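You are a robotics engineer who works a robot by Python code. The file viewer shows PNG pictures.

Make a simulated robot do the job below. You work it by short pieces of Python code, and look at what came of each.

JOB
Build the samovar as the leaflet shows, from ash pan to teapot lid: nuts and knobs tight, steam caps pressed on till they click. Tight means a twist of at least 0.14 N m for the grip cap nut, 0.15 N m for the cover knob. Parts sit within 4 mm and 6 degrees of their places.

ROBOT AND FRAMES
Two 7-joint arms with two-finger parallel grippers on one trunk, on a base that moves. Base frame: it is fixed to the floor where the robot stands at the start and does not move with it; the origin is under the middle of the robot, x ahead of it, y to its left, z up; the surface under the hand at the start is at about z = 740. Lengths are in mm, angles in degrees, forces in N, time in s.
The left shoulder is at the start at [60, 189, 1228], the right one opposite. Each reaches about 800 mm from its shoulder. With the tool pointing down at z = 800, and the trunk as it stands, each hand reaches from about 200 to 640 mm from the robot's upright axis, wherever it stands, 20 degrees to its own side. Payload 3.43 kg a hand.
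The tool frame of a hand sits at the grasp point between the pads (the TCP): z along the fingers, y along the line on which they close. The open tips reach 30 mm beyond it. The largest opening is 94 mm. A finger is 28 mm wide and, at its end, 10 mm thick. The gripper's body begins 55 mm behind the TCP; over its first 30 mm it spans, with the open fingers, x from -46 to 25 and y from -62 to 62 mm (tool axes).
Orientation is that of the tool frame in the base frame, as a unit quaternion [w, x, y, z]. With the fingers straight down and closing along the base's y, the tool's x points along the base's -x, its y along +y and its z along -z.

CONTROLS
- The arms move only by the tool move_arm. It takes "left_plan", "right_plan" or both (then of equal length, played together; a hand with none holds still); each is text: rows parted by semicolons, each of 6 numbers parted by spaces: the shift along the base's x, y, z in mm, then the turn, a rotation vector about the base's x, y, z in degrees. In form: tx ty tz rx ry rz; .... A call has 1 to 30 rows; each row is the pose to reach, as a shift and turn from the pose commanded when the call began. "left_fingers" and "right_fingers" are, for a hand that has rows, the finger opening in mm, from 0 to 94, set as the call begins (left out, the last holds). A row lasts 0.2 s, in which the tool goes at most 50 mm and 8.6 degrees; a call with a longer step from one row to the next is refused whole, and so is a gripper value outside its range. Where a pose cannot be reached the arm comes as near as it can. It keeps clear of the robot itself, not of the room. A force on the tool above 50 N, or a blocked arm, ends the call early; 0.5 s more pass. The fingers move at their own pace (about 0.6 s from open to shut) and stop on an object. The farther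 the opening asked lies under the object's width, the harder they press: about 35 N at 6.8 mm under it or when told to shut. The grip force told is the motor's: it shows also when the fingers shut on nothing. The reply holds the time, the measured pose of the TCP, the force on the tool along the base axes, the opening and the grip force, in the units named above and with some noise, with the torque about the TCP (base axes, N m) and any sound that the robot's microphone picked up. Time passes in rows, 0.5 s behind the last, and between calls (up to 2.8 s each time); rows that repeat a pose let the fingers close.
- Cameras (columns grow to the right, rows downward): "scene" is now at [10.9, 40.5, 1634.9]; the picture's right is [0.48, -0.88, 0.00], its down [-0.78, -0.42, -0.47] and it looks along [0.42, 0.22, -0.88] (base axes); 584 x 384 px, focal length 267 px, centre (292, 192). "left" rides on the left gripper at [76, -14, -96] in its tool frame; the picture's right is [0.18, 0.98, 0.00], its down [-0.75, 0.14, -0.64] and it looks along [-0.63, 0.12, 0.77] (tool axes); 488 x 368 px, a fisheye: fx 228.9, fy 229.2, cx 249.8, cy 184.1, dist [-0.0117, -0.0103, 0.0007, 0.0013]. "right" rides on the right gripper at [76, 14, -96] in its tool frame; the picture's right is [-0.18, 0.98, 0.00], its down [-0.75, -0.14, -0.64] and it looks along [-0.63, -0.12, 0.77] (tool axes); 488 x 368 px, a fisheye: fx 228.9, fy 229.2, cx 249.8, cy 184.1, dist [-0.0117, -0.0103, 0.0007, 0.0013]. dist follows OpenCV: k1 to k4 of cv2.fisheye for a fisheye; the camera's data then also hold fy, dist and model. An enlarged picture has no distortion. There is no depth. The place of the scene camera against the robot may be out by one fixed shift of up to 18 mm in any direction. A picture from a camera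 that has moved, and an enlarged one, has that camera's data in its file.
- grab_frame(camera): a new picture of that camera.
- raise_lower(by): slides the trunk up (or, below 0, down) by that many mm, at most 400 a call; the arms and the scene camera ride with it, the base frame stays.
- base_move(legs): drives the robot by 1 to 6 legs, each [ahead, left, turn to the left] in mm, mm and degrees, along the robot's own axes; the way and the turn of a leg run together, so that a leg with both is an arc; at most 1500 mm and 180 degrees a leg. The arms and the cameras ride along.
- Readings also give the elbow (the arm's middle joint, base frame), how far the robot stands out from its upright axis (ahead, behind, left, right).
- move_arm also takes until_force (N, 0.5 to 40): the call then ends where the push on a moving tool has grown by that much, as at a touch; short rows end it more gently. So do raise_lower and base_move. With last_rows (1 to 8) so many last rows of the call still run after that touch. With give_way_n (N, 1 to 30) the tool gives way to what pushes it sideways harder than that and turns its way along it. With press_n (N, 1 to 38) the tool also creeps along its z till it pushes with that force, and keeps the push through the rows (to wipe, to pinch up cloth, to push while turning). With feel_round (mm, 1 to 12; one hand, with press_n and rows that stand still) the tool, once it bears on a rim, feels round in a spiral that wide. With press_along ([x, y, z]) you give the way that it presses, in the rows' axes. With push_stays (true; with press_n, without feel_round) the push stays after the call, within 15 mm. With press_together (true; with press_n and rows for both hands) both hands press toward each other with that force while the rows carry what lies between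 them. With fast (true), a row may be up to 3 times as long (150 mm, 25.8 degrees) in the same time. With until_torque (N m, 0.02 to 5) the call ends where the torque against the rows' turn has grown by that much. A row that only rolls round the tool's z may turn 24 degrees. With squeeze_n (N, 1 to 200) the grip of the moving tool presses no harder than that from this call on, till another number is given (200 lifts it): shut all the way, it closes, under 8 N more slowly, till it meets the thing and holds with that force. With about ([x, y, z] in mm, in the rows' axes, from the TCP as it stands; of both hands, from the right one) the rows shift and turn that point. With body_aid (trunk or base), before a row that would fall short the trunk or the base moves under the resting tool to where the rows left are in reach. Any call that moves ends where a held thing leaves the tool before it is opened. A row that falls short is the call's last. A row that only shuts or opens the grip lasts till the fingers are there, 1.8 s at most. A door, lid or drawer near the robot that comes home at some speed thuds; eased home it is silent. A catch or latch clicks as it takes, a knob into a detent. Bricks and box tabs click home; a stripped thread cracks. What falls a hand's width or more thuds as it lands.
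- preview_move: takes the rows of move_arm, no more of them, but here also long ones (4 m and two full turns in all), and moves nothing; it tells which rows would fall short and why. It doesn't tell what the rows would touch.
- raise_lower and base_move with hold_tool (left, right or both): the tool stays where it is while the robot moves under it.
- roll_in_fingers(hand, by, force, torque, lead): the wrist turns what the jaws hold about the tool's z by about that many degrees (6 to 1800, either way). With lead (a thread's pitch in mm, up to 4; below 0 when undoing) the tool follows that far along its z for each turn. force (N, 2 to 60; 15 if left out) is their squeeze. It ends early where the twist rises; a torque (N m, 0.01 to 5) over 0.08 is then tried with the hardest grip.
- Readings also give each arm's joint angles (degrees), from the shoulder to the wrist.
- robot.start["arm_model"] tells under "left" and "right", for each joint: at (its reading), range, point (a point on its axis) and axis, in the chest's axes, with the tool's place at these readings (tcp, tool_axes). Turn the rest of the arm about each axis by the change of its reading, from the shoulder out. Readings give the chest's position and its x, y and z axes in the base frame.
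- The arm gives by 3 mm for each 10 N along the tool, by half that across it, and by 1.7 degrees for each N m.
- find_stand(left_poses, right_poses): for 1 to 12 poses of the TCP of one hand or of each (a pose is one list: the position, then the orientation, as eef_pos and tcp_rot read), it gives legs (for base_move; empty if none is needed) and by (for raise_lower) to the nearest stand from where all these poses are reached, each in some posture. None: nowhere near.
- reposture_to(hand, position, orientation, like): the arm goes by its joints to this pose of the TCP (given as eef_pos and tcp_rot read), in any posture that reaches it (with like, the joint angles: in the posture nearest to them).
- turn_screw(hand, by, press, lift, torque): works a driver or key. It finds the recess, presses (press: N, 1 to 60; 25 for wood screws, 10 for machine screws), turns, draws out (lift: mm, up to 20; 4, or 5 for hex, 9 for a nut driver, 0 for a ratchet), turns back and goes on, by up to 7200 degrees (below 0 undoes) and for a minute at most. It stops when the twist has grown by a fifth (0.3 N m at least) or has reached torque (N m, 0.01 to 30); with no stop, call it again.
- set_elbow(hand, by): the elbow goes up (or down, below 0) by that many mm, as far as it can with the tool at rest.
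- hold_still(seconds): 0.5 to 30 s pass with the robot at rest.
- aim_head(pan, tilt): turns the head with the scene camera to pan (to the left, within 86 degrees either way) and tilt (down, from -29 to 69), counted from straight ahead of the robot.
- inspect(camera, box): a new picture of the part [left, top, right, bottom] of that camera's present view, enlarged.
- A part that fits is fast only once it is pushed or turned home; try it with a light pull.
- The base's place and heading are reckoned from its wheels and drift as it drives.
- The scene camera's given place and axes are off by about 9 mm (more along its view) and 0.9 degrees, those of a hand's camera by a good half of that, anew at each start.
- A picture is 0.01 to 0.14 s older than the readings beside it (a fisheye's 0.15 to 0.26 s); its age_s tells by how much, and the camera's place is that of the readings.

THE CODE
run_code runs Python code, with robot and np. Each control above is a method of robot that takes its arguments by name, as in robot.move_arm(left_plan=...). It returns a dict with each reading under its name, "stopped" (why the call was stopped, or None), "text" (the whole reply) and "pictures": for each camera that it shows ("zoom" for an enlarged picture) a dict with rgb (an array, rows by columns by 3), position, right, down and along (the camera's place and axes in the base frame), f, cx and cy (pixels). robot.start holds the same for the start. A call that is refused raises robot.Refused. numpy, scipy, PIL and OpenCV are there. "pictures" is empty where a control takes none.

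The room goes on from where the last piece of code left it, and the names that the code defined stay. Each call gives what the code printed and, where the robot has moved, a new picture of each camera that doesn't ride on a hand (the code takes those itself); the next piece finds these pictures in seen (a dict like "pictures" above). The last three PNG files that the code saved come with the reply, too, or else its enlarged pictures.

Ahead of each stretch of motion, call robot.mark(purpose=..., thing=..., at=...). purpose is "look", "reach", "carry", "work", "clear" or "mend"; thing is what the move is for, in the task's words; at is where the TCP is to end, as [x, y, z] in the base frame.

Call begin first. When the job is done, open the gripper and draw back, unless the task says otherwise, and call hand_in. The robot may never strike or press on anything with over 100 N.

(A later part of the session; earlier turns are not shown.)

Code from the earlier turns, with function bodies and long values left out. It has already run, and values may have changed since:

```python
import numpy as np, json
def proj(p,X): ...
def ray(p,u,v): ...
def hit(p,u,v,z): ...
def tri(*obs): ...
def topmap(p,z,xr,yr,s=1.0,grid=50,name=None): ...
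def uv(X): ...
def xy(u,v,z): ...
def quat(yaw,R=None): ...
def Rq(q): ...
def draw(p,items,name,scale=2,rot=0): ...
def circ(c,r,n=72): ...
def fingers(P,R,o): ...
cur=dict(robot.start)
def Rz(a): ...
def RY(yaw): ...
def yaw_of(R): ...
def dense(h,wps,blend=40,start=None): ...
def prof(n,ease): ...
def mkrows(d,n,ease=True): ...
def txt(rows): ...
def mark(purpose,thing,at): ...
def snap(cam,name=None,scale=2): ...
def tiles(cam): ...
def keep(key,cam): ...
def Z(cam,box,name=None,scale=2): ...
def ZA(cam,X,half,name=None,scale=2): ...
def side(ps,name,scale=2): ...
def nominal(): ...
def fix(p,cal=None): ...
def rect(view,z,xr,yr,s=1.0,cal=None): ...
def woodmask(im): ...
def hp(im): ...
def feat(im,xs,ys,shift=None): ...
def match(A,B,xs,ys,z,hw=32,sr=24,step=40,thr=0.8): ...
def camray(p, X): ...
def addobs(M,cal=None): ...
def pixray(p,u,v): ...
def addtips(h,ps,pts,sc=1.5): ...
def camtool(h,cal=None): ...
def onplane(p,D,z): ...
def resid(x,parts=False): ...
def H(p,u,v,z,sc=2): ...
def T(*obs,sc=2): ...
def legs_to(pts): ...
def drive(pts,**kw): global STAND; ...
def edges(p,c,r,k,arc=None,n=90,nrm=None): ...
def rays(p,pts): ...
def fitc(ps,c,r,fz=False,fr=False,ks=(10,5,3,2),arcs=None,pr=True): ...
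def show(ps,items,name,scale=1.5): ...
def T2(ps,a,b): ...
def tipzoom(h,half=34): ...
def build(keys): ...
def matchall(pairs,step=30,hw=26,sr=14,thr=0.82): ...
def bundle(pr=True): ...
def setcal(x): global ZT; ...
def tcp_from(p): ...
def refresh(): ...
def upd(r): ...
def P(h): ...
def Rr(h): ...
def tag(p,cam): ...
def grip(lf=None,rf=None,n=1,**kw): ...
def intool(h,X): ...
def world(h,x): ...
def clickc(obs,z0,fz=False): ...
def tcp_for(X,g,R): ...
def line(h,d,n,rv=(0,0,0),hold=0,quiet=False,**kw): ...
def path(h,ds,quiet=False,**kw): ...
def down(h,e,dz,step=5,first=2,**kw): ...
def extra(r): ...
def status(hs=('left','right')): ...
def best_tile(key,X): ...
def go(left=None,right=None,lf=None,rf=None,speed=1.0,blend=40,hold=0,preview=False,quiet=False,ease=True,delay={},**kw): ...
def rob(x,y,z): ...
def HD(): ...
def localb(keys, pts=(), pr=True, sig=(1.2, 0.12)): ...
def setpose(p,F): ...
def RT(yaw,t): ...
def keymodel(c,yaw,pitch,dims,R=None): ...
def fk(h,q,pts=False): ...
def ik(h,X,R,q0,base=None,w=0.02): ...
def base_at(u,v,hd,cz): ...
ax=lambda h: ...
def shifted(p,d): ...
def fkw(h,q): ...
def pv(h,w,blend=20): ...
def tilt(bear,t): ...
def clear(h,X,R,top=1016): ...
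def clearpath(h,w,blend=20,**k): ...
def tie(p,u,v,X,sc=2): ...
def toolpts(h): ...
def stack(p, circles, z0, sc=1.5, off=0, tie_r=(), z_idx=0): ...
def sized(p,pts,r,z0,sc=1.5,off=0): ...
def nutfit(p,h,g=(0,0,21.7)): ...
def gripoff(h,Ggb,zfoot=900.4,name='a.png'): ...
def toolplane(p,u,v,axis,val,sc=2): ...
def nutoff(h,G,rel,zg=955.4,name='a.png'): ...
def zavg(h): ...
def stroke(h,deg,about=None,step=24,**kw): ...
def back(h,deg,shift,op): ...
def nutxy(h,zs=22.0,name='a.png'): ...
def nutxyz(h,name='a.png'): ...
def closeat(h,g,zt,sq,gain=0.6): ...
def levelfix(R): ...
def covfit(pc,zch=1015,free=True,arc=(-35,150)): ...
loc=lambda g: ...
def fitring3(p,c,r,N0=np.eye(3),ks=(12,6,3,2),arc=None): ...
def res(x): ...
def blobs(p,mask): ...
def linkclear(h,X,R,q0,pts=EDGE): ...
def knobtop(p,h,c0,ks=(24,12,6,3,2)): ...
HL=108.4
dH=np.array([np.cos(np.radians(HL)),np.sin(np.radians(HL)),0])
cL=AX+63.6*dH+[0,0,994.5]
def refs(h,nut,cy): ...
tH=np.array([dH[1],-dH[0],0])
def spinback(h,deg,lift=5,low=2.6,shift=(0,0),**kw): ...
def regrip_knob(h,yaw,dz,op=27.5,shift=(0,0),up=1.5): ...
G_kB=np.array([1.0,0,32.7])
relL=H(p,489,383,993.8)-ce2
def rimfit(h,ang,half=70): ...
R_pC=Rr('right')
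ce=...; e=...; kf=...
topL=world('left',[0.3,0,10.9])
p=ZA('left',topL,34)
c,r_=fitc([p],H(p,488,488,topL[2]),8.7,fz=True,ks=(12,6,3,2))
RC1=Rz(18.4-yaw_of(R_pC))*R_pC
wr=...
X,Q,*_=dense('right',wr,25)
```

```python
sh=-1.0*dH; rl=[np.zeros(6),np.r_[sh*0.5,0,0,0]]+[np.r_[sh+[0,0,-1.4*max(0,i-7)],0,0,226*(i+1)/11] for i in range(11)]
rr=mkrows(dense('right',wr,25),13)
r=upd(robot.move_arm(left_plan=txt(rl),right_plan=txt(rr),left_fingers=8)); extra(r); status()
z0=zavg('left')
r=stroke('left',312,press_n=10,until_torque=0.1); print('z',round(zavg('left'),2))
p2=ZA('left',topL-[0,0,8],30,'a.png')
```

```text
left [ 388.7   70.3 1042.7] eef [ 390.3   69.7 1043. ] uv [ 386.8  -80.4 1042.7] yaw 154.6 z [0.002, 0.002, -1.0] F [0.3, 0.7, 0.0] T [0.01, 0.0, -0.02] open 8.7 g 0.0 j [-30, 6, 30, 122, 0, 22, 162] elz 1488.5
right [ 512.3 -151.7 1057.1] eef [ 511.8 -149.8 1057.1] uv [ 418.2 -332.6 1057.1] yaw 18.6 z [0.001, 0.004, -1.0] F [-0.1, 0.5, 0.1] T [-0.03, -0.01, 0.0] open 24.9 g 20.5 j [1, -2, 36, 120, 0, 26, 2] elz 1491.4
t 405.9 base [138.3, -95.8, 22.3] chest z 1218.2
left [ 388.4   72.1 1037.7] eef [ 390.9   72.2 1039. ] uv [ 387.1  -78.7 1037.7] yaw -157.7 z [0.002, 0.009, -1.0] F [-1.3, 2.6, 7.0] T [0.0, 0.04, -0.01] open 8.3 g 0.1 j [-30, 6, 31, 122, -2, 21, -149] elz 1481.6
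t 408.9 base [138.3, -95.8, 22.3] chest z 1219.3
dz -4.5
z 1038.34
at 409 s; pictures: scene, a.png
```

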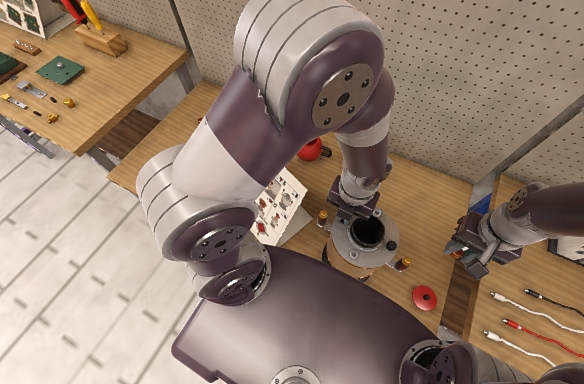

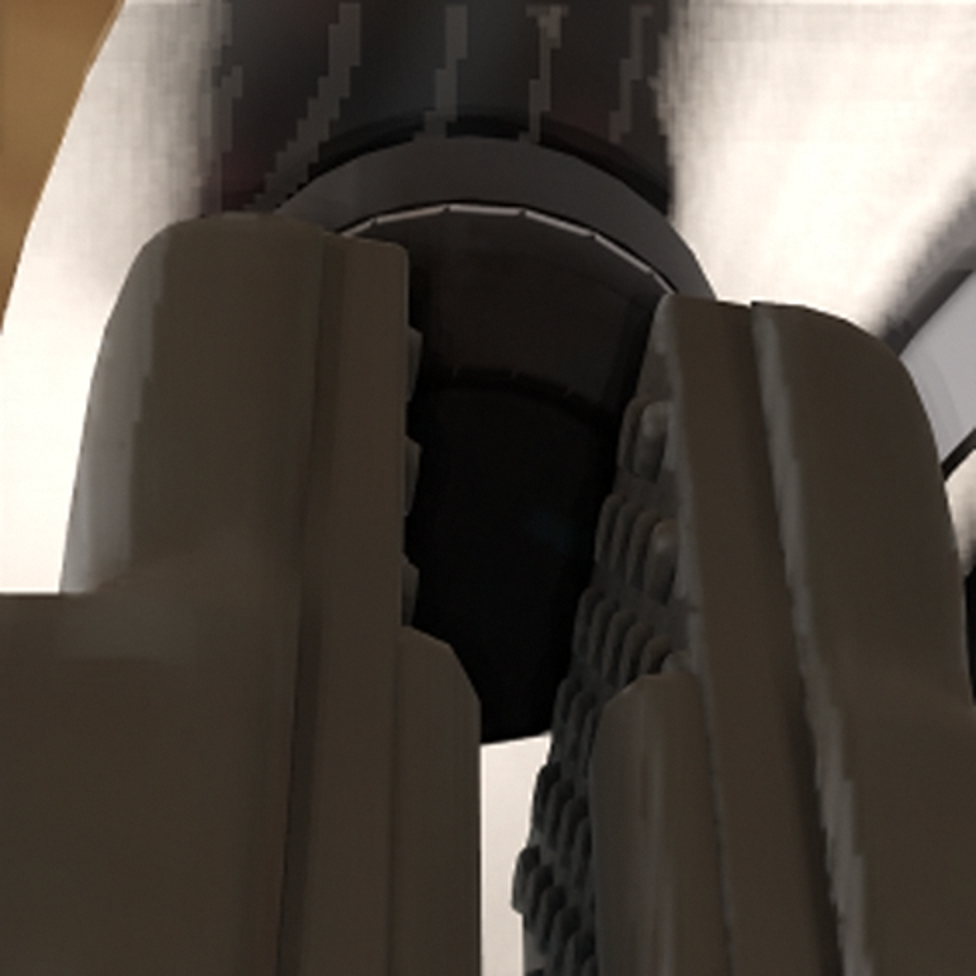

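```python
for k in range(4):
    spinback('left',312,lift=7.5,low=2.5,shift=(-0.3,0.4) if k==0 else (0,0))
    r=stroke('left',312,press_n=11,until_torque=0.1 if k<3 else 0.05); print('z',round(zavg('left'),2))
    if r['stopped']: break
p2=ZA('left',topL-[0,0,8],30,'a.png')
```

```text
left [ 388.9   72.8 1039.1] eef [ 392.1   70.6 1038.8] uv [ 387.9  -78.2 1039.1] yaw 154.6 z [0.003, -0.005, -1.0] F [-0.4, 0.4, 0.5] T [-0.02, -0.04, -0.01] open 8.4 g 0.1 j [-29, 5, 32, 121, 1, 21, 160] elz 1483.4
t 412.1 base [138.3, -95.8, 22.3] chest z 1219.1
left [ 389.8   72.1 1036.5] eef [ 391.5   72.7 1037.1] uv [ 388.4  -79.1 1036.5] yaw -157.6 z [0.006, 0.011, -1.0] F [-0.6, 4.3, 11.0] T [0.07, 0.02, 0.05] open 8.5 g 0.0 j [-30, 6, 32, 121, -2, 21, -149] elz 1482.9
t 415.2 base [138.3, -95.8, 22.3] chest z 1219.1
dz -2.11
z 1036.82
left [ 389.3   70.3 1037.5] eef [ 390.4   70.5 1038.1] uv [ 387.3  -80.6 1037.5] yaw 155.0 z [0.007, 0.002, -1.0] F [0.1, -0.1, 0.7] T [0.01, 0.0, 0.0] open 8.6 g 0.1 j [-30, 6, 32, 121, 0, 21, 162] elz 1482.6
t 418.4 base [138.3, -95.8, 22.3] chest z 1219.1
left [ 389.5   72.5 1036.2] eef [ 390.7   71.2 1036.8] uv [ 388.4  -78.7 1036.2] yaw -157.7 z [0.002, 0.007, -1.0] F [-1.3, 3.1, 8.0] T [0.01, 0.04, 0.05] open 8.0 g 0.1 j [-29, 6, 32, 121, -1, 21, -150] elz 1479.9
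t 421.6 base [138.3, -95.8, 22.3] chest z 1218.4
dz -1.33
z 1036.48
left [ 387.8   70.7 1038.8] eef [ 390.2   69.5 1038.6] uv [ 386.1  -79.7 1038.8] yaw 154.7 z [0.003, -0.001, -1.0] F [-0.3, 0.1, -0.2] T [-0.02, -0.01, 0.02] open 8.5 g 0.1 j [-30, 5, 32, 121, 0, 21, 162] elz 1483.0
t 425.0 base [138.3, -95.8, 22.3] chest z 1218.5
left [ 389.5   71.3 1034.5] eef [ 390.7   72.4 1035.2] uv [ 387.9  -79.8 1034.5] yaw -157.7 z [0.003, 0.012, -1.0] F [0.0, 3.0, 10.7] T [0.15, 0.04, 0.01] open 8.4 g 0.0 j [-30, 6, 33, 120, -2, 21, -149] elz 1481.7
t 428.0 base [138.3, -95.8, 22.3] chest z 1218.5
dz -3.84
z 1034.85
left [ 389.4   70.7 1037.3] eef [ 391.3   69.9 1037.5] uv [ 387.5  -80.3 1037.3] yaw 154.7 z [0.002, 0.002, -1.0] F [-0.7, 0.0, 0.7] T [-0.02, -0.01, 0.0] open 8.5 g 0.0 j [-30, 5, 33, 121, 0, 21, 162] elz 1483.4
t 431.3 base [138.3, -95.8, 22.3] chest z 1218.5
left [ 390.9   68.9 1034. ] eef [ 394.    69.8 1034. ] uv [ 388.3  -82.6 1034. ] yaw -157.8 z [0.005, 0.007, -1.0] F [2.8, 0.9, 10.4] T [0.03, 0.01, 0.02] open 8.3 g 0.0 j [-30, 6, 33, 120, -1, 21, -149] elz 1480.2
t 436.6 base [138.3, -95.8, 22.3] chest z 1218.5
dz -3.39
z 1034.0
at 437 s; pictures: scene, a.png
```

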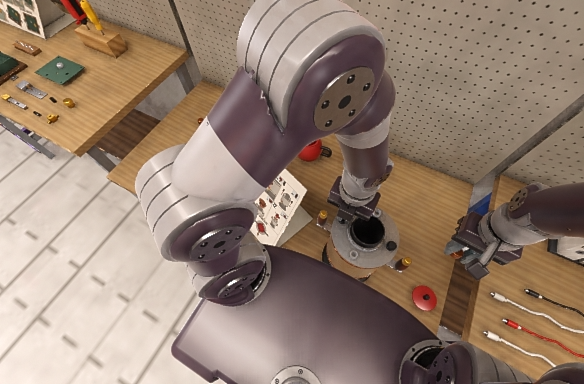

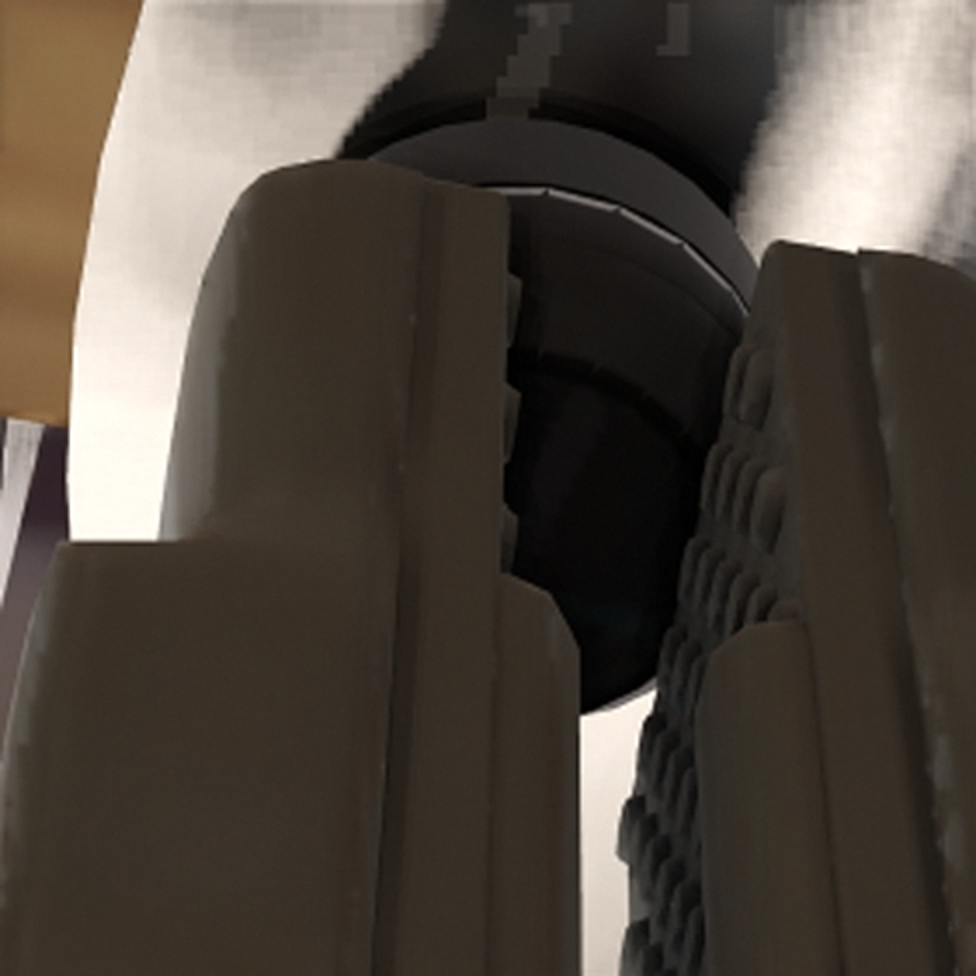

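```python
tgt=np.array([389.9,72.0,0]); Pm=(P('left')+np.array(cur['left_eef_pos']))/2; sh=(tgt-Pm)[:2]; print(sh)
spinback('left',(HL-180+26)-yaw_of(Rr('left')),lift=7,low=0,shift=sh*0.8)
p=ZA('left',topL-[0,0,8],34)
c,r_=fitc([p],[*P('left')[:2],1004.2-8.8],11.25,fz=True,fr=True,ks=(20,10,4,2),arcs=[(134-28,134+28)]); print(intool('left',c))
show([p],[circ(c,11.25,40),circ(c+[0,0,8.8],8.7,40)],'a.png',2)
```

```text
[-2.6  2.6]
left [ 387.4   72.2 1037.8] eef [ 387.8   73.3 1037.9] uv [ 386.2  -78.2 1037.8] yaw -45.2 z [-0.006, 0.002, -1.0] F [-0.4, 1.2, -0.4] T [0.04, -0.01, -0.01] open 8.6 g 0.1 j [-29, 5, 33, 120, 0, 22, -38] elz 1481.1
t 438.2 base [138.2, -95.8, 22.3] chest z 1218.5
circle [388.3, 72.09, 995.4] r 11.25 n 90 inl 1.00 med 0.02
[-1.   0.7 42.4]
at 438 s; pictures: scene, a.png
```

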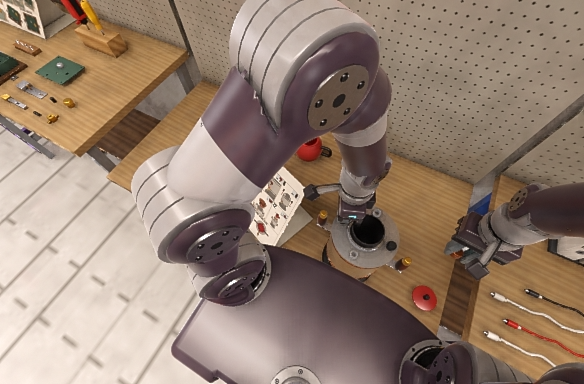

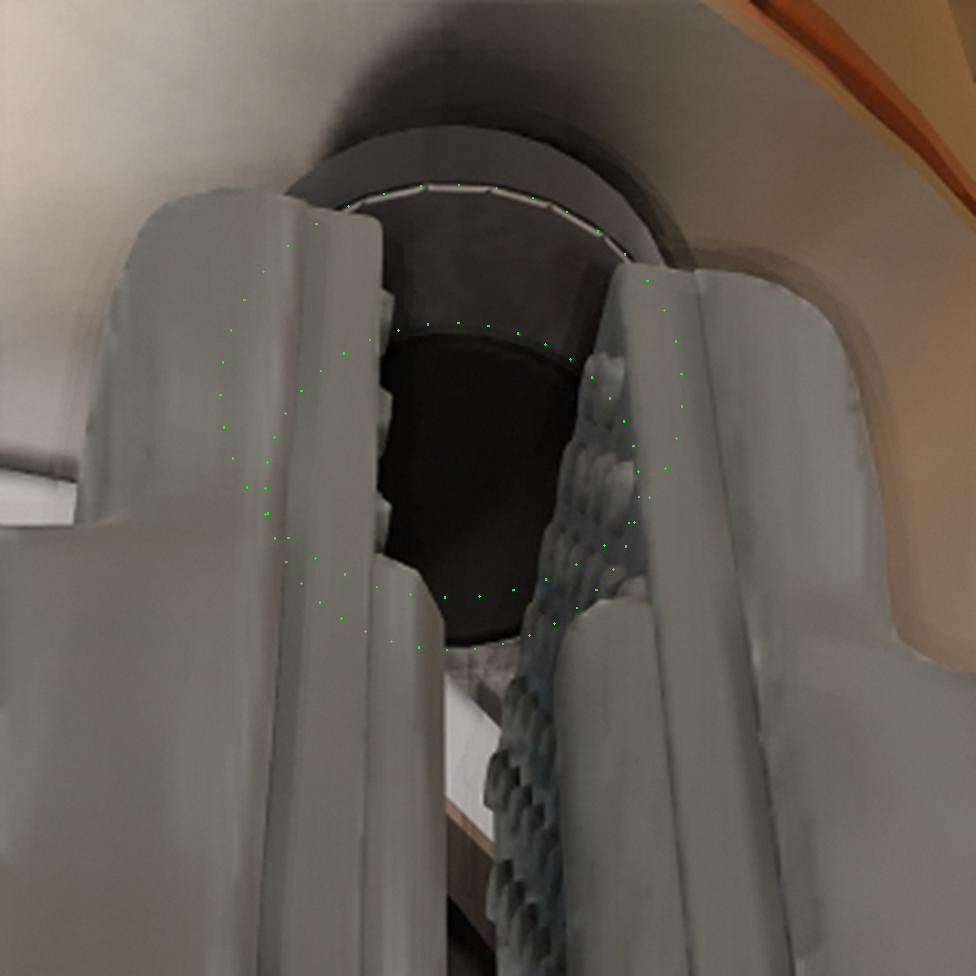

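```python
path('left',[[0,0,0],[0.3,0,-0.5],[0.5,0,-2],[0.5,0,-6],[0.5,0,-10.5]],left_fingers=27.5,until_force=6)
grip(lf=0,squeeze_n=32)
pk1=ZA('left',topL-[0,0,10],34)
r=stroke('left',52,step=7.5,until_torque=0.21)
pk2=ZA('left',topL-[0,0,10],34); side([pk1,pk2],'a.png',2)
```

```text
left [ 387.7   72.9 1028.6] eef [ 388.4   74.  1029. ] uv [ 386.8  -77.7 1028.6] yaw -45.1 z [-0.006, 0.001, -1.0] F [0.1, -0.5, 0.3] T [-0.03, 0.0, -0.01] open 27.6 g 0.1 j [-29, 6, 34, 120, 0, 20, -38] elz 1478.6
t 439.8 base [138.3, -95.8, 22.3] chest z 1218.5
left [ 387.7   72.7 1028.4] eef [ 388.4   73.9 1028.7] uv [ 386.8  -77.8 1028.4] yaw -45.1 z [-0.006, 0.0, -1.0] F [0.4, 0.0, 1.6] T [0.01, -0.04, 0.01] open 21.1 g 35.1 j [-29, 6, 34, 120, 0, 20, -38] elz 1478.6
t 440.4 base [138.3, -95.8, 22.3] chest z 1218.5
>> stopped in row 4 (left hand): the torque grew by the amount asked; the commanded pose is now the measured one
left [ 387.6   72.8 1027.1] eef [ 388.5   73.3 1028. ] uv [ 386.7  -77.7 1027.1] yaw -70.6 z [-0.006, 0.009, -1.0] F [0.8, 0.8, -0.4] T [0.05, -0.09, -0.12] open 21.1 g 34.7 j [-29, 6, 34, 120, -1, 20, -62] elz 1478.6
t 441.9 base [138.3, -95.8, 22.3] chest z 1218.4
dz -0.99
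at 442 s; pictures: scene, a.png
```

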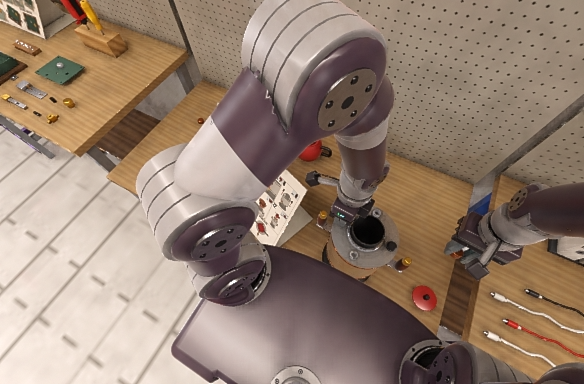

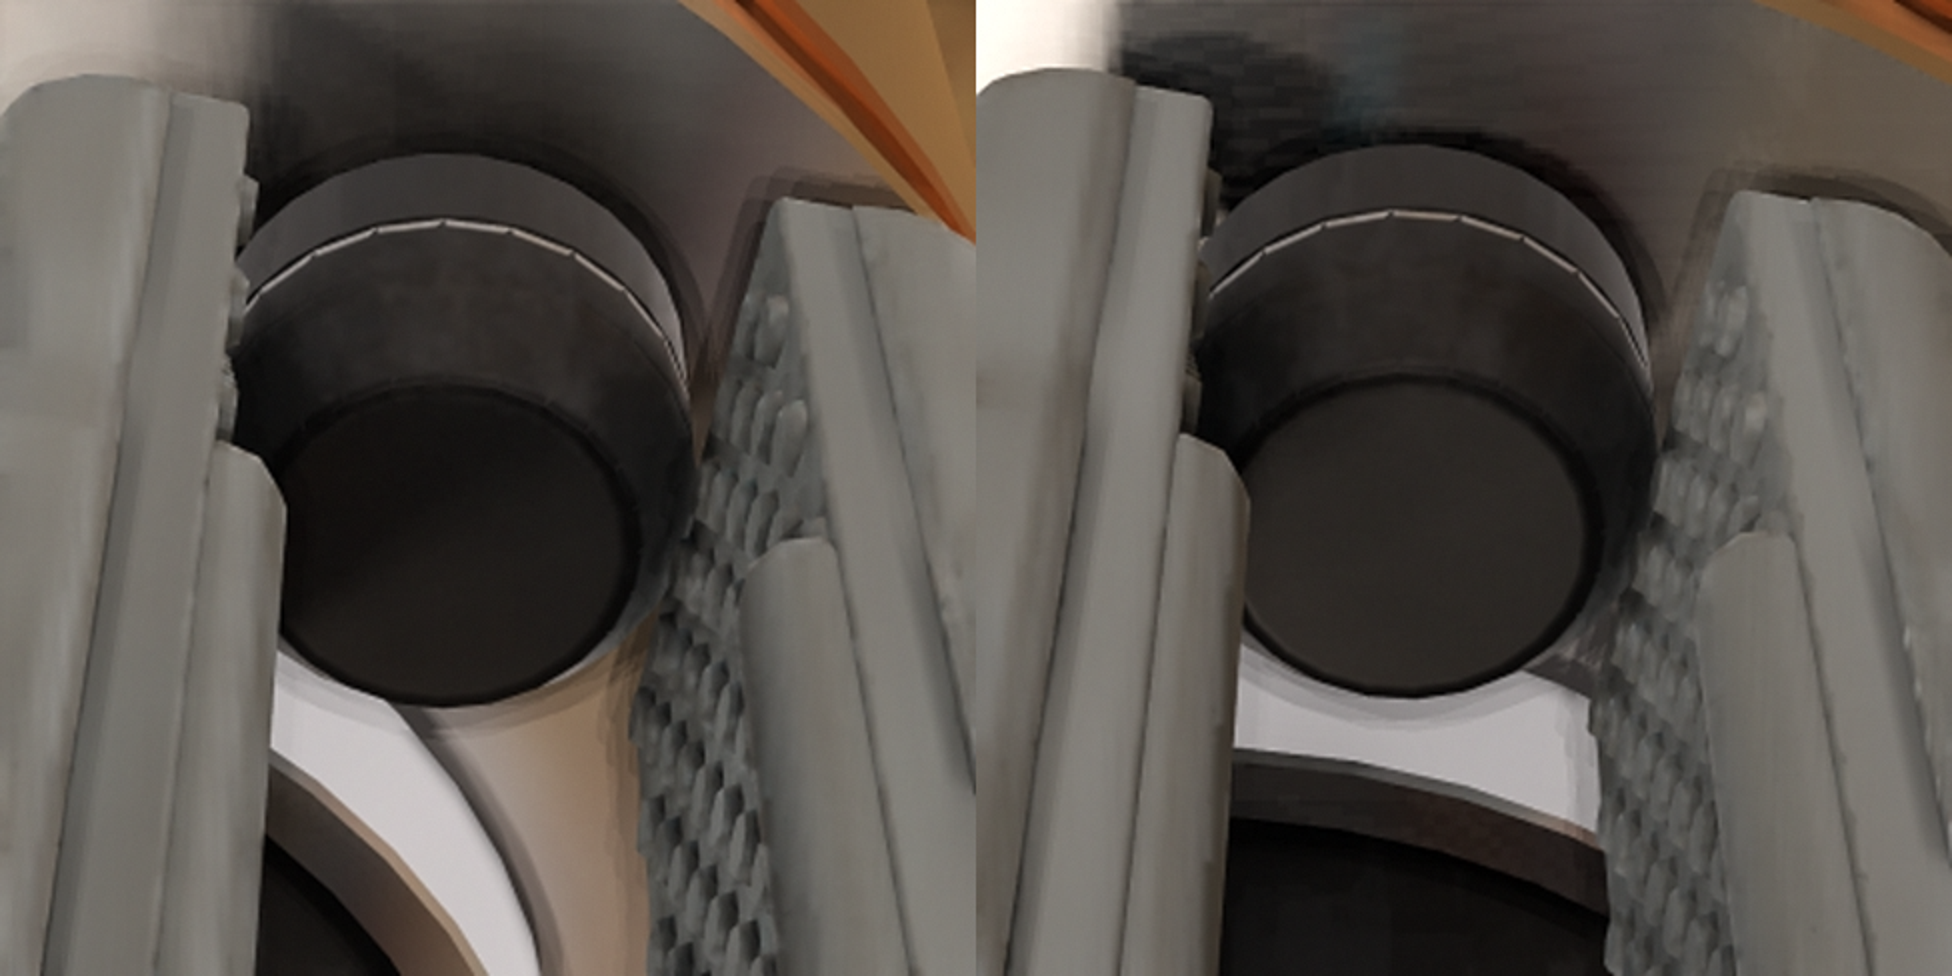

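```python
r=line('left',[0,0,0],2,rv=(0,0,-4),hold=3); print([l for l in r['text'].split('\n') if 'torque' in l or 'mean' in l])
pk3=ZA('left',topL-[0,0,10],34); side([pk2,pk3],'a.png',2)
```

```text
left [ 387.4   74.1 1027.4] eef [ 388.5   73.4 1028. ] uv [ 386.9  -76.5 1027.4] yaw -73.9 z [-0.004, 0.01, -1.0] F [1.3, 0.9, 2.5] T [0.02, -0.07, 0.12] open 21.1 g 34.7 j [-29, 6, 34, 120, -2, 20, -66] elz 1478.6
t 443.0 base [138.3, -95.8, 22.3] chest z 1218.5
['left_mean force: [1.4, 0.67, 1.9]', 'left_wrist_torque: [0.02, -0.07, 0.12]', 'right_mean force: [0.24, 0.01, -0.56]', 'right_wrist_torque: [0.0, -0.02, 0.02]']
at 443 s; pictures: scene, a.png
```

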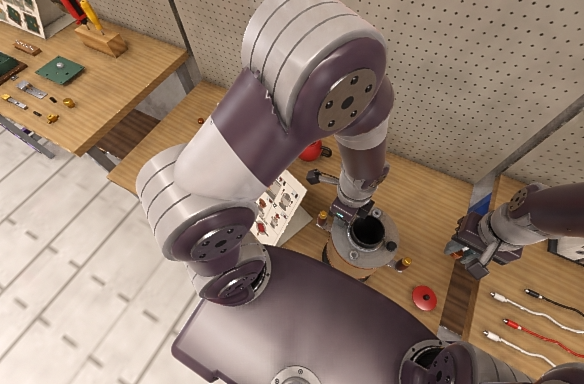

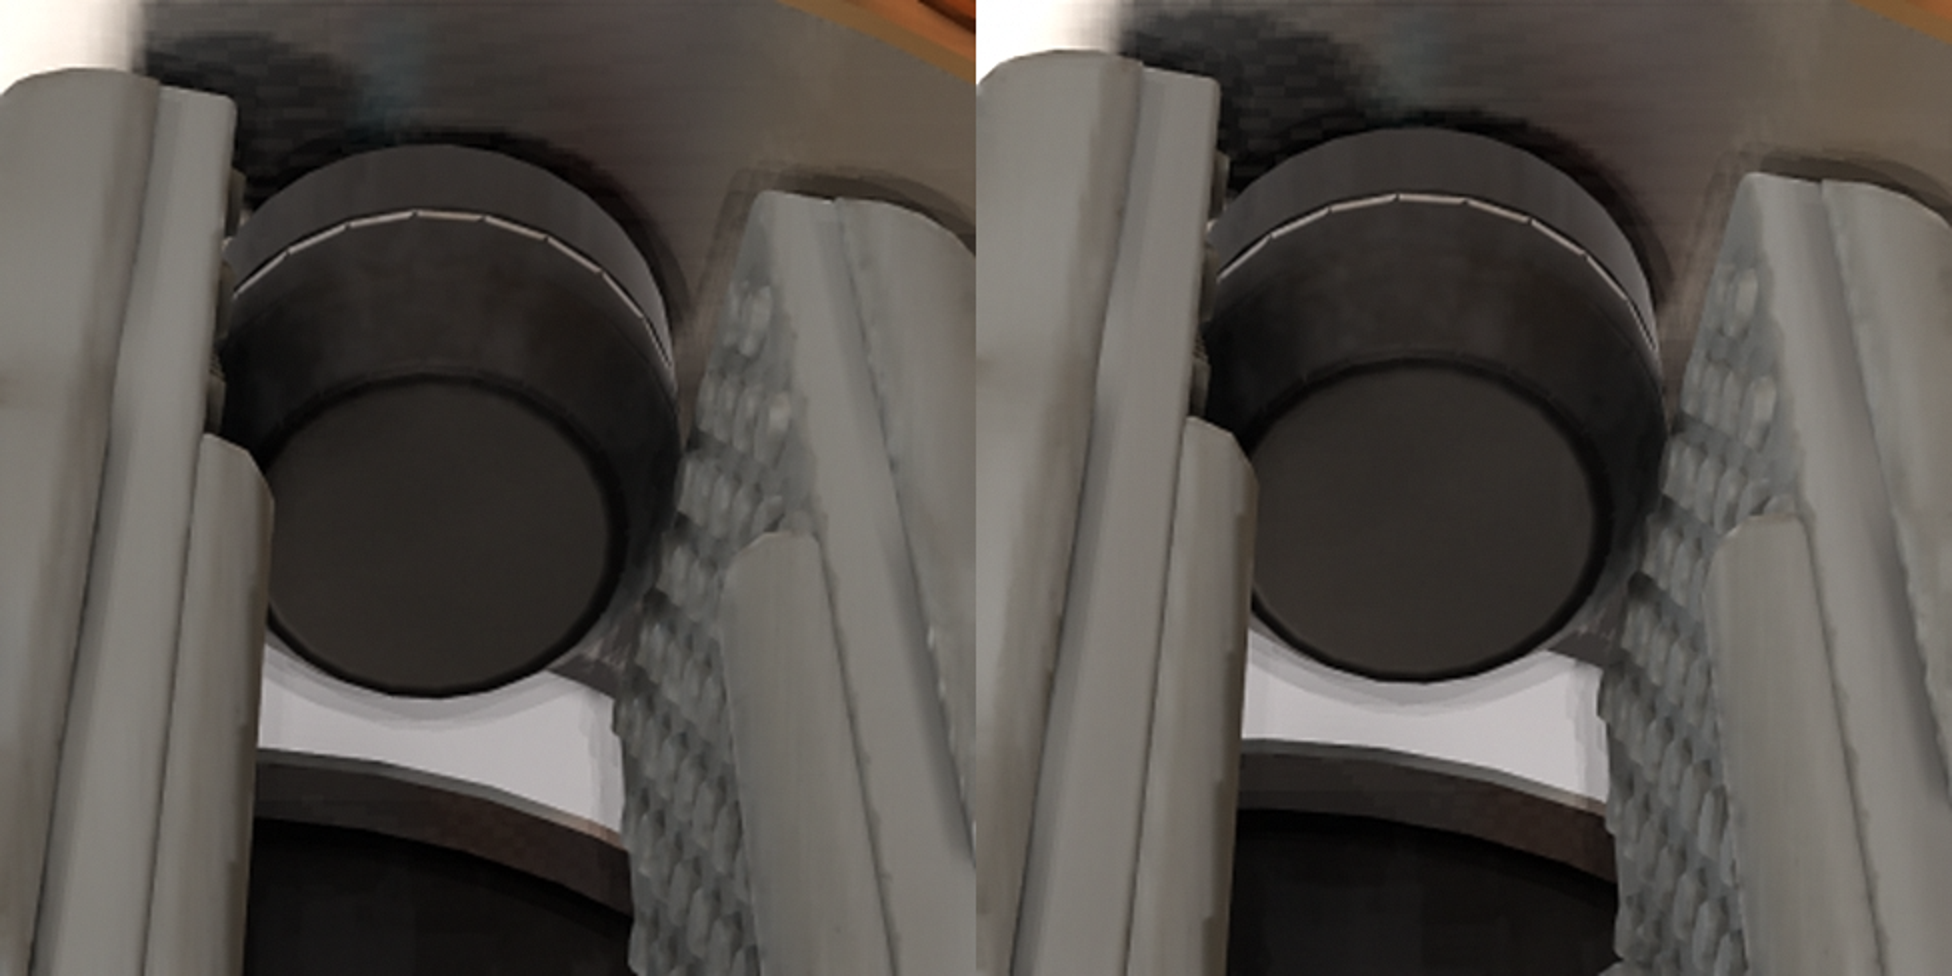

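```python
r=line('left',[0,0,0],2,rv=(0,0,-8)); 
pk4=ZA('left',topL-[0,0,10],34); side([pk3,pk4],'a.png',2)
```

```text
left [ 387.8   72.9 1027.6] eef [ 388.8   73.7 1028. ] uv [ 386.9  -77.7 1027.6] yaw -81.5 z [-0.004, 0.01, -1.0] F [1.1, 1.1, -0.4] T [0.0, -0.09, 0.31] open 21.1 g 34.8 j [-29, 6, 34, 120, -2, 20, -73] elz 1478.6
t 443.8 base [138.3, -95.8, 22.3] chest z 1218.4
at 444 s; pictures: scene, a.png
```

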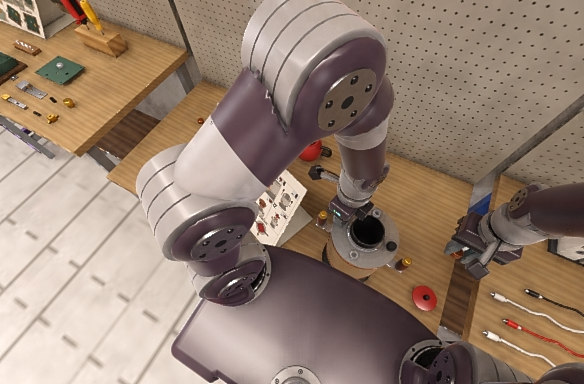

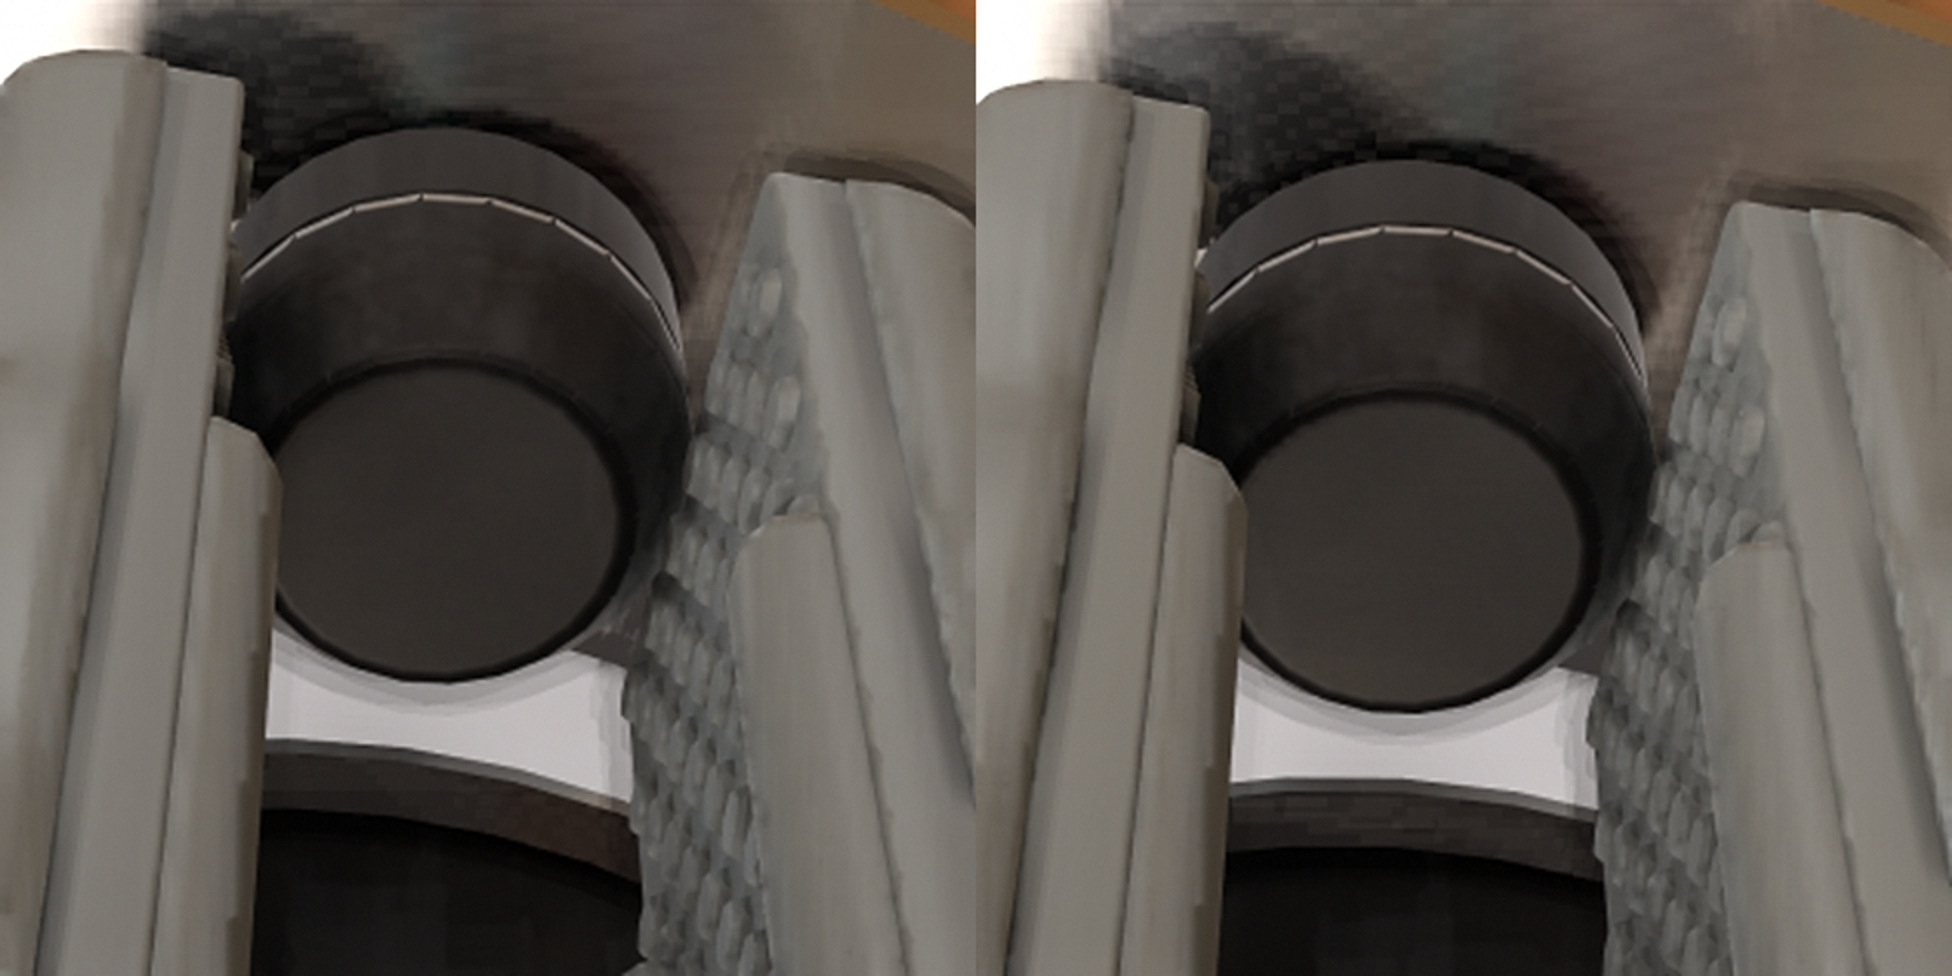

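```python
nLw=np.array([372.9,121.9,0])
grip(lf=28)
mark('work','grip cap nut',nLw+[0,0,989.5])
X0=P('left'); go(left=[X0+[0,0,14],(nLw+[0,0,1042],-68),(nLw+[0,0,1012],-68)],blend=8,speed=0.6)
p=ZA('left',nLw+[0,0,966],34); c,_=fitc([p],nLw+[0,0,971],6.7,fz=True,ks=(30,15,6,3)); c2,r2=fitc([p],c-[0,0,5.2],9.9,fz=True,ks=(4,2)); print(intool('left',c2))
show([p],[circ(c,6.7,30),circ(c2,9.9,30)],'a.png',1.5)
```

```text
left [ 387.2   71.6 1028.4] eef [ 388.1   71.5 1028.6] uv [ 385.8  -78.7 1028.4] yaw -82.0 z [-0.005, 0.009, -1.0] F [-0.1, 0.7, 0.8] T [-0.01, 0.0, -0.02] open 28.1 g 0.0 j [-30, 6, 34, 120, -2, 20, -74] elz 1473.8
t 444.5 base [138.2, -95.8, 22.3] chest z 1218.5
left [ 373.5  122.9 1010.5] eef [ 374.8  124.3 1009.9] uv [ 392.3  -26.  1010.5] yaw -68.0 z [0.0, 0.003, -1.0] F [-0.2, 0.3, 0.1] T [0.04, -0.01, 0.01] open 28.1 g 0.2 j [-18, 6, 37, 122, -1, 15, -71] elz 1466.2
t 446.1 base [138.3, -95.8, 22.3] chest z 1218.5
circle [370.97, 120.81, 971.0] r 6.66 n 90 inl 1.00 med 0.13
circle [371.05, 120.84, 965.8] r 9.87 n 85 inl 1.00 med 0.08
[-1.1 -3.1 44.7]
at 446 s; pictures: scene, a.png
```

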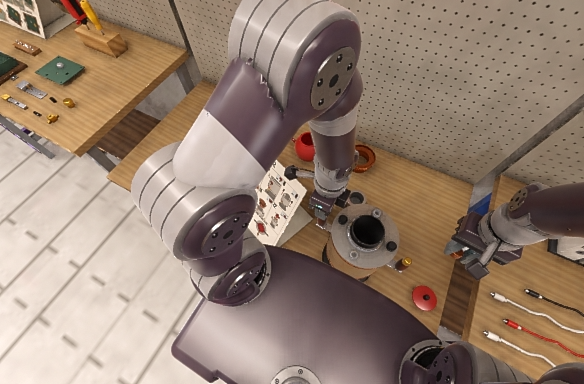

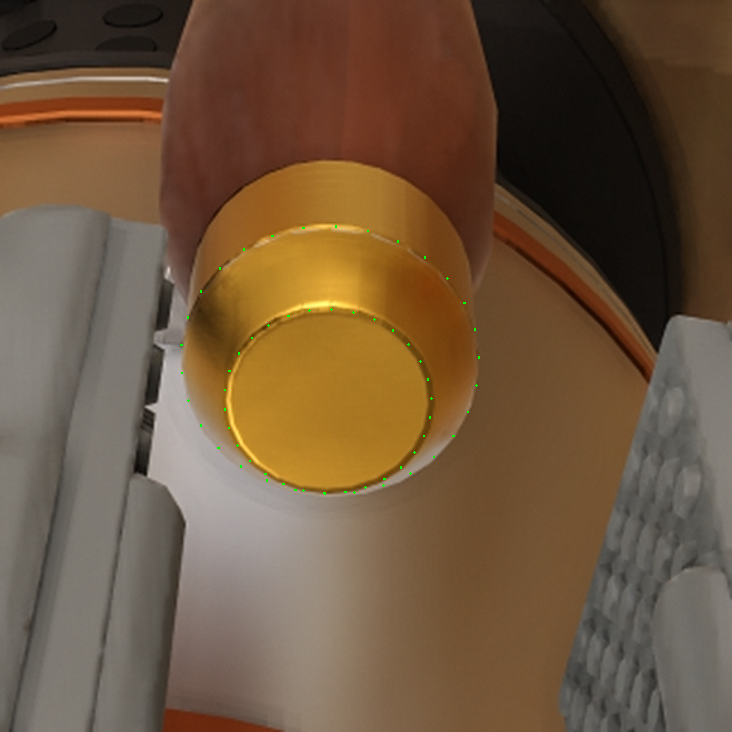

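```python
e=(c2-P('left')); down('left',e*0.8,21.8,step=7.5,first=2,until_force=6)
p=ZA('left',nLw+[0,0,966],34); c,_=fitc([p],world('left',[0,0,18]),6.7,fz=True,ks=(30,15,6,3),pr=False); c2,r2=fitc([p],c-[0,0,5.2],9.9,fz=True,ks=(4,2)); g=intool('left',c2); print(g)
sh=Rr('left').apply([g[0],g[1],0])*0.6 if np.hypot(g[0],g[1])>0.8 else np.zeros(3); sh[2]=0
path('left',[sh]*4,left_fingers=0,squeeze_n=32)
pk1=ZA('left',nLw+[0,0,966],34)
r=line('left',[0,0,0],2,rv=(0,0,-3))
pk2=ZA('left',nLw+[0,0,966],34); side([pk1,pk2],'a.png',2)
```

```text
left [371.2 122.4 989.5] eef [371.3 122.7 989.2] uv [390.1 -25.6 989.5] yaw -68.0 z [-0.0, 0.005, -1.0] F [0.2, 0.3, 0.6] T [-0.02, 0.0, -0.02] open 28.1 g 0.1 j [-18, 9, 40, 121, -1, 10, -71] elz 1452.9
t 447.3 base [138.3, -95.8, 22.3] chest z 1218.5
circle [371.29, 122.89, 966.33] r 9.75 n 86 inl 1.00 med 0.06
[ 0.3  0.2 23.2]
left [371.6 122.2 989.9] eef [371.6 122.5 989.6] uv [390.3 -25.9 989.9] yaw -68.0 z [-0.001, 0.006, -1.0] F [-0.8, 0.9, 0.0] T [0.0, -0.11, 0.03] open 18.6 g 34.8 j [-18, 9, 40, 121, -2, 10, -70] elz 1452.9
t 448.5 base [138.3, -95.8, 22.3] chest z 1218.5
left [371.1 122.1 990.3] eef [371.7 122.5 989.6] uv [389.9 -25.8 990.3] yaw -70.2 z [0.001, 0.003, -1.0] F [0.0, 1.1, 3.0] T [0.04, 0.03, 0.3] open 18.4 g 35.2 j [-19, 9, 40, 121, -2, 11, -72] elz 1452.9
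t 449.2 base [138.3, -95.8, 22.3] chest z 1218.5
at 449 s; pictures: scene, a.png
```

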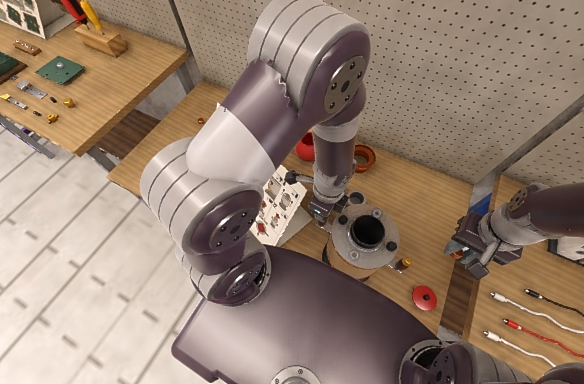

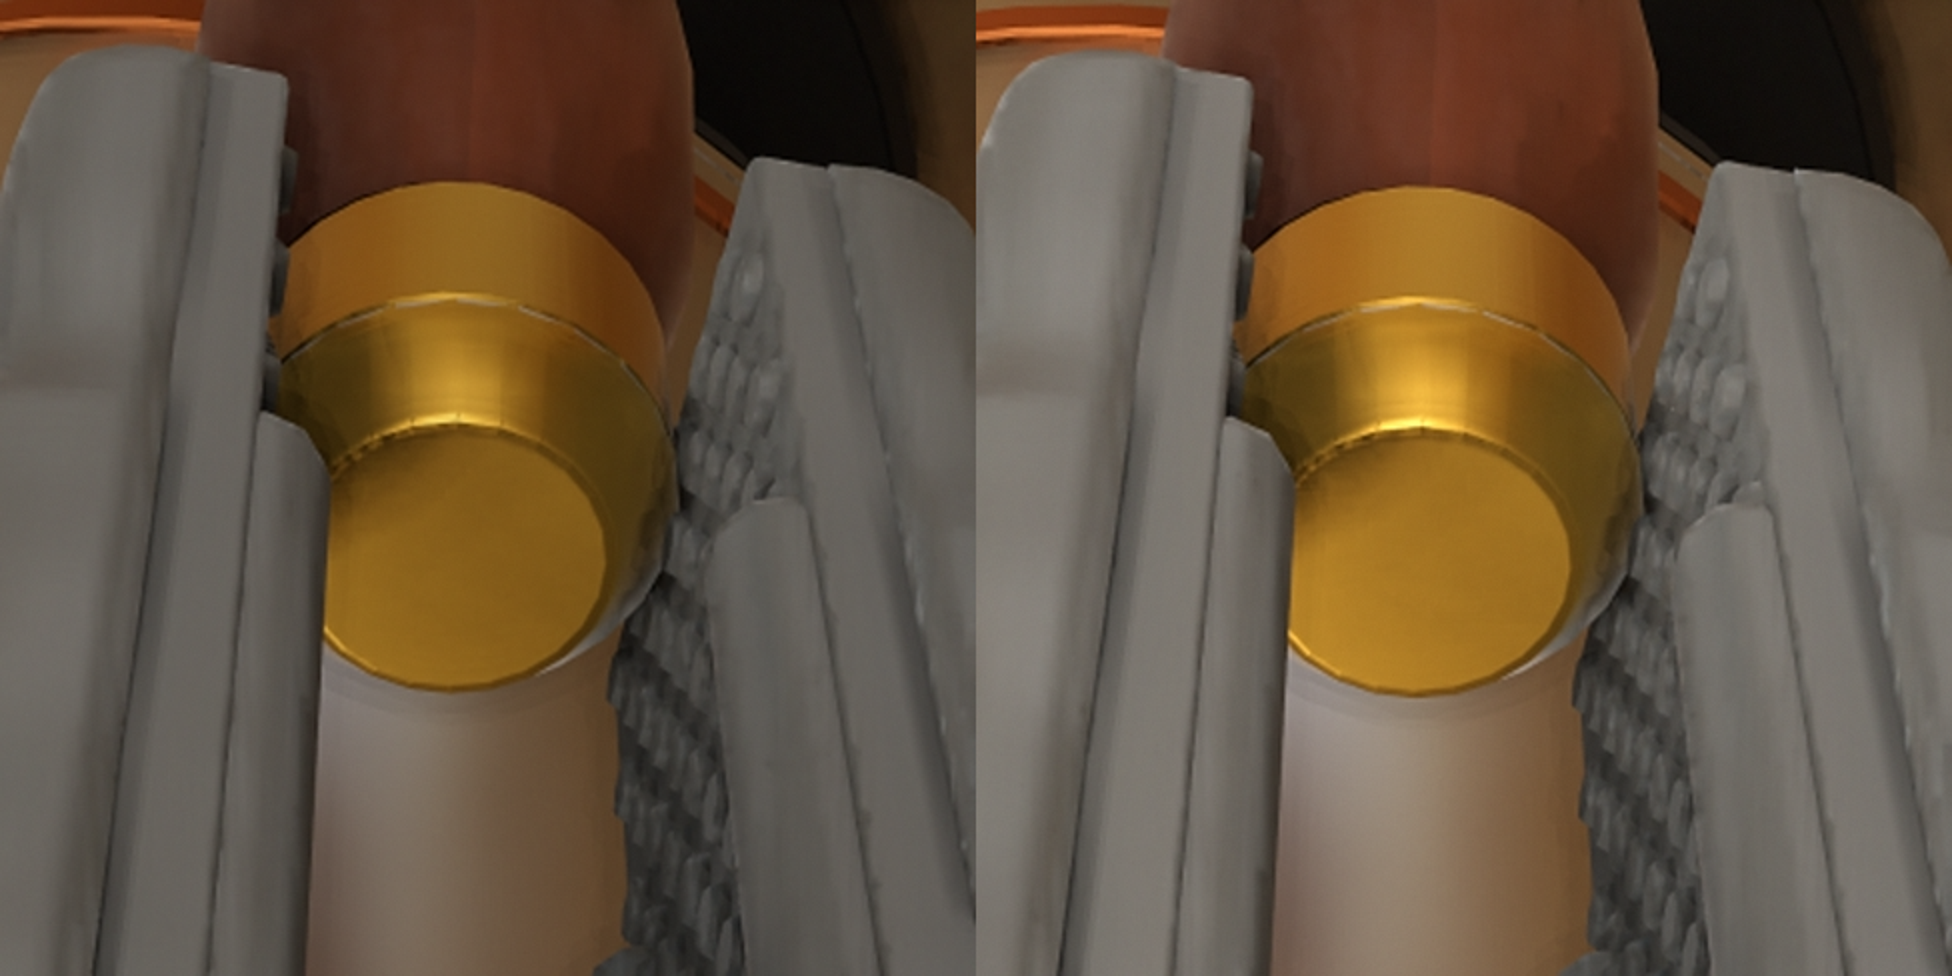

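```python
kR=np.array([430.3,-49.6,0])
grip(lf=28)
mark('work','cover knob',kR+[0,0,1027.5])
X0=P('left'); wl=[X0+[0,0,50],(X0*[1,1,0]+[8,-25,1062],-64),(kR+[-6,18,1062],-58),(kR+[0,0,1043],-58)]
wr=[(np.array([600,-130,1060]),RC1)]
t=go(left=wl,right=wr,blend=10,speed=0.8,preview=True)
if 'every row' in t:
    go(left=wl,right=wr,blend=10,speed=0.8)
    p=ZA('left',kR+[0,0,998],34)
    c,r_=fitc([p],kR+[0,0,995.8],11.25,fz=True,fr=True,ks=(30,15,6,2),arcs=[(122-50,122+50)]); print(intool('left',c))
    show([p],[circ(c,11.25,40),circ(c+[0,0,8.8],8.7,40)],'a.png',2)
```

```text
left [371.5 121.3 988.7] eef [371.6 122.4 989.3] uv [389.9 -26.7 988.7] yaw -70.7 z [-0.003, 0.005, -1.0] F [0.4, -0.1, -0.5] T [0.0, 0.0, -0.01] open 28.5 g 0.0 j [-18, 9, 40, 121, -2, 11, -73] elz 1454.0
t 449.8 base [138.3, -95.8, 22.3] chest z 1218.4
8 every row is in reach
left [ 431.   -48.9 1042.8] eef [ 431.6  -49.6 1045. ] uv [ 381.3 -206.8 1042.8] yaw -58.2 z [0.004, -0.003, -1.0] F [1.1, -0.3, 0.1] T [-0.03, 0.0, 0.01] open 28.5 g 0.1 j [-49, 16, 28, 106, 0, 30, -32] elz 1461.9
right [ 599.6 -130.4 1059.2] eef [ 598.8 -130.6 1060.2] uv [ 507.1 -345.6 1059.2] yaw 18.4 z [0.001, 0.005, -1.0] F [-0.7, 0.0, -0.3] T [0.0, -0.02, 0.0] open 24.9 g 20.6 j [3, 12, 30, 102, 0, 35, 0] elz 1468.3
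t 451.9 base [138.2, -95.8, 22.3] chest z 1219.2
circle [428.27, -51.46, 995.8] r 11.25 n 88 inl 1.00 med 0.02
[-0.5 -3.7 47. ]
at 452 s; pictures: scene, a.png
```

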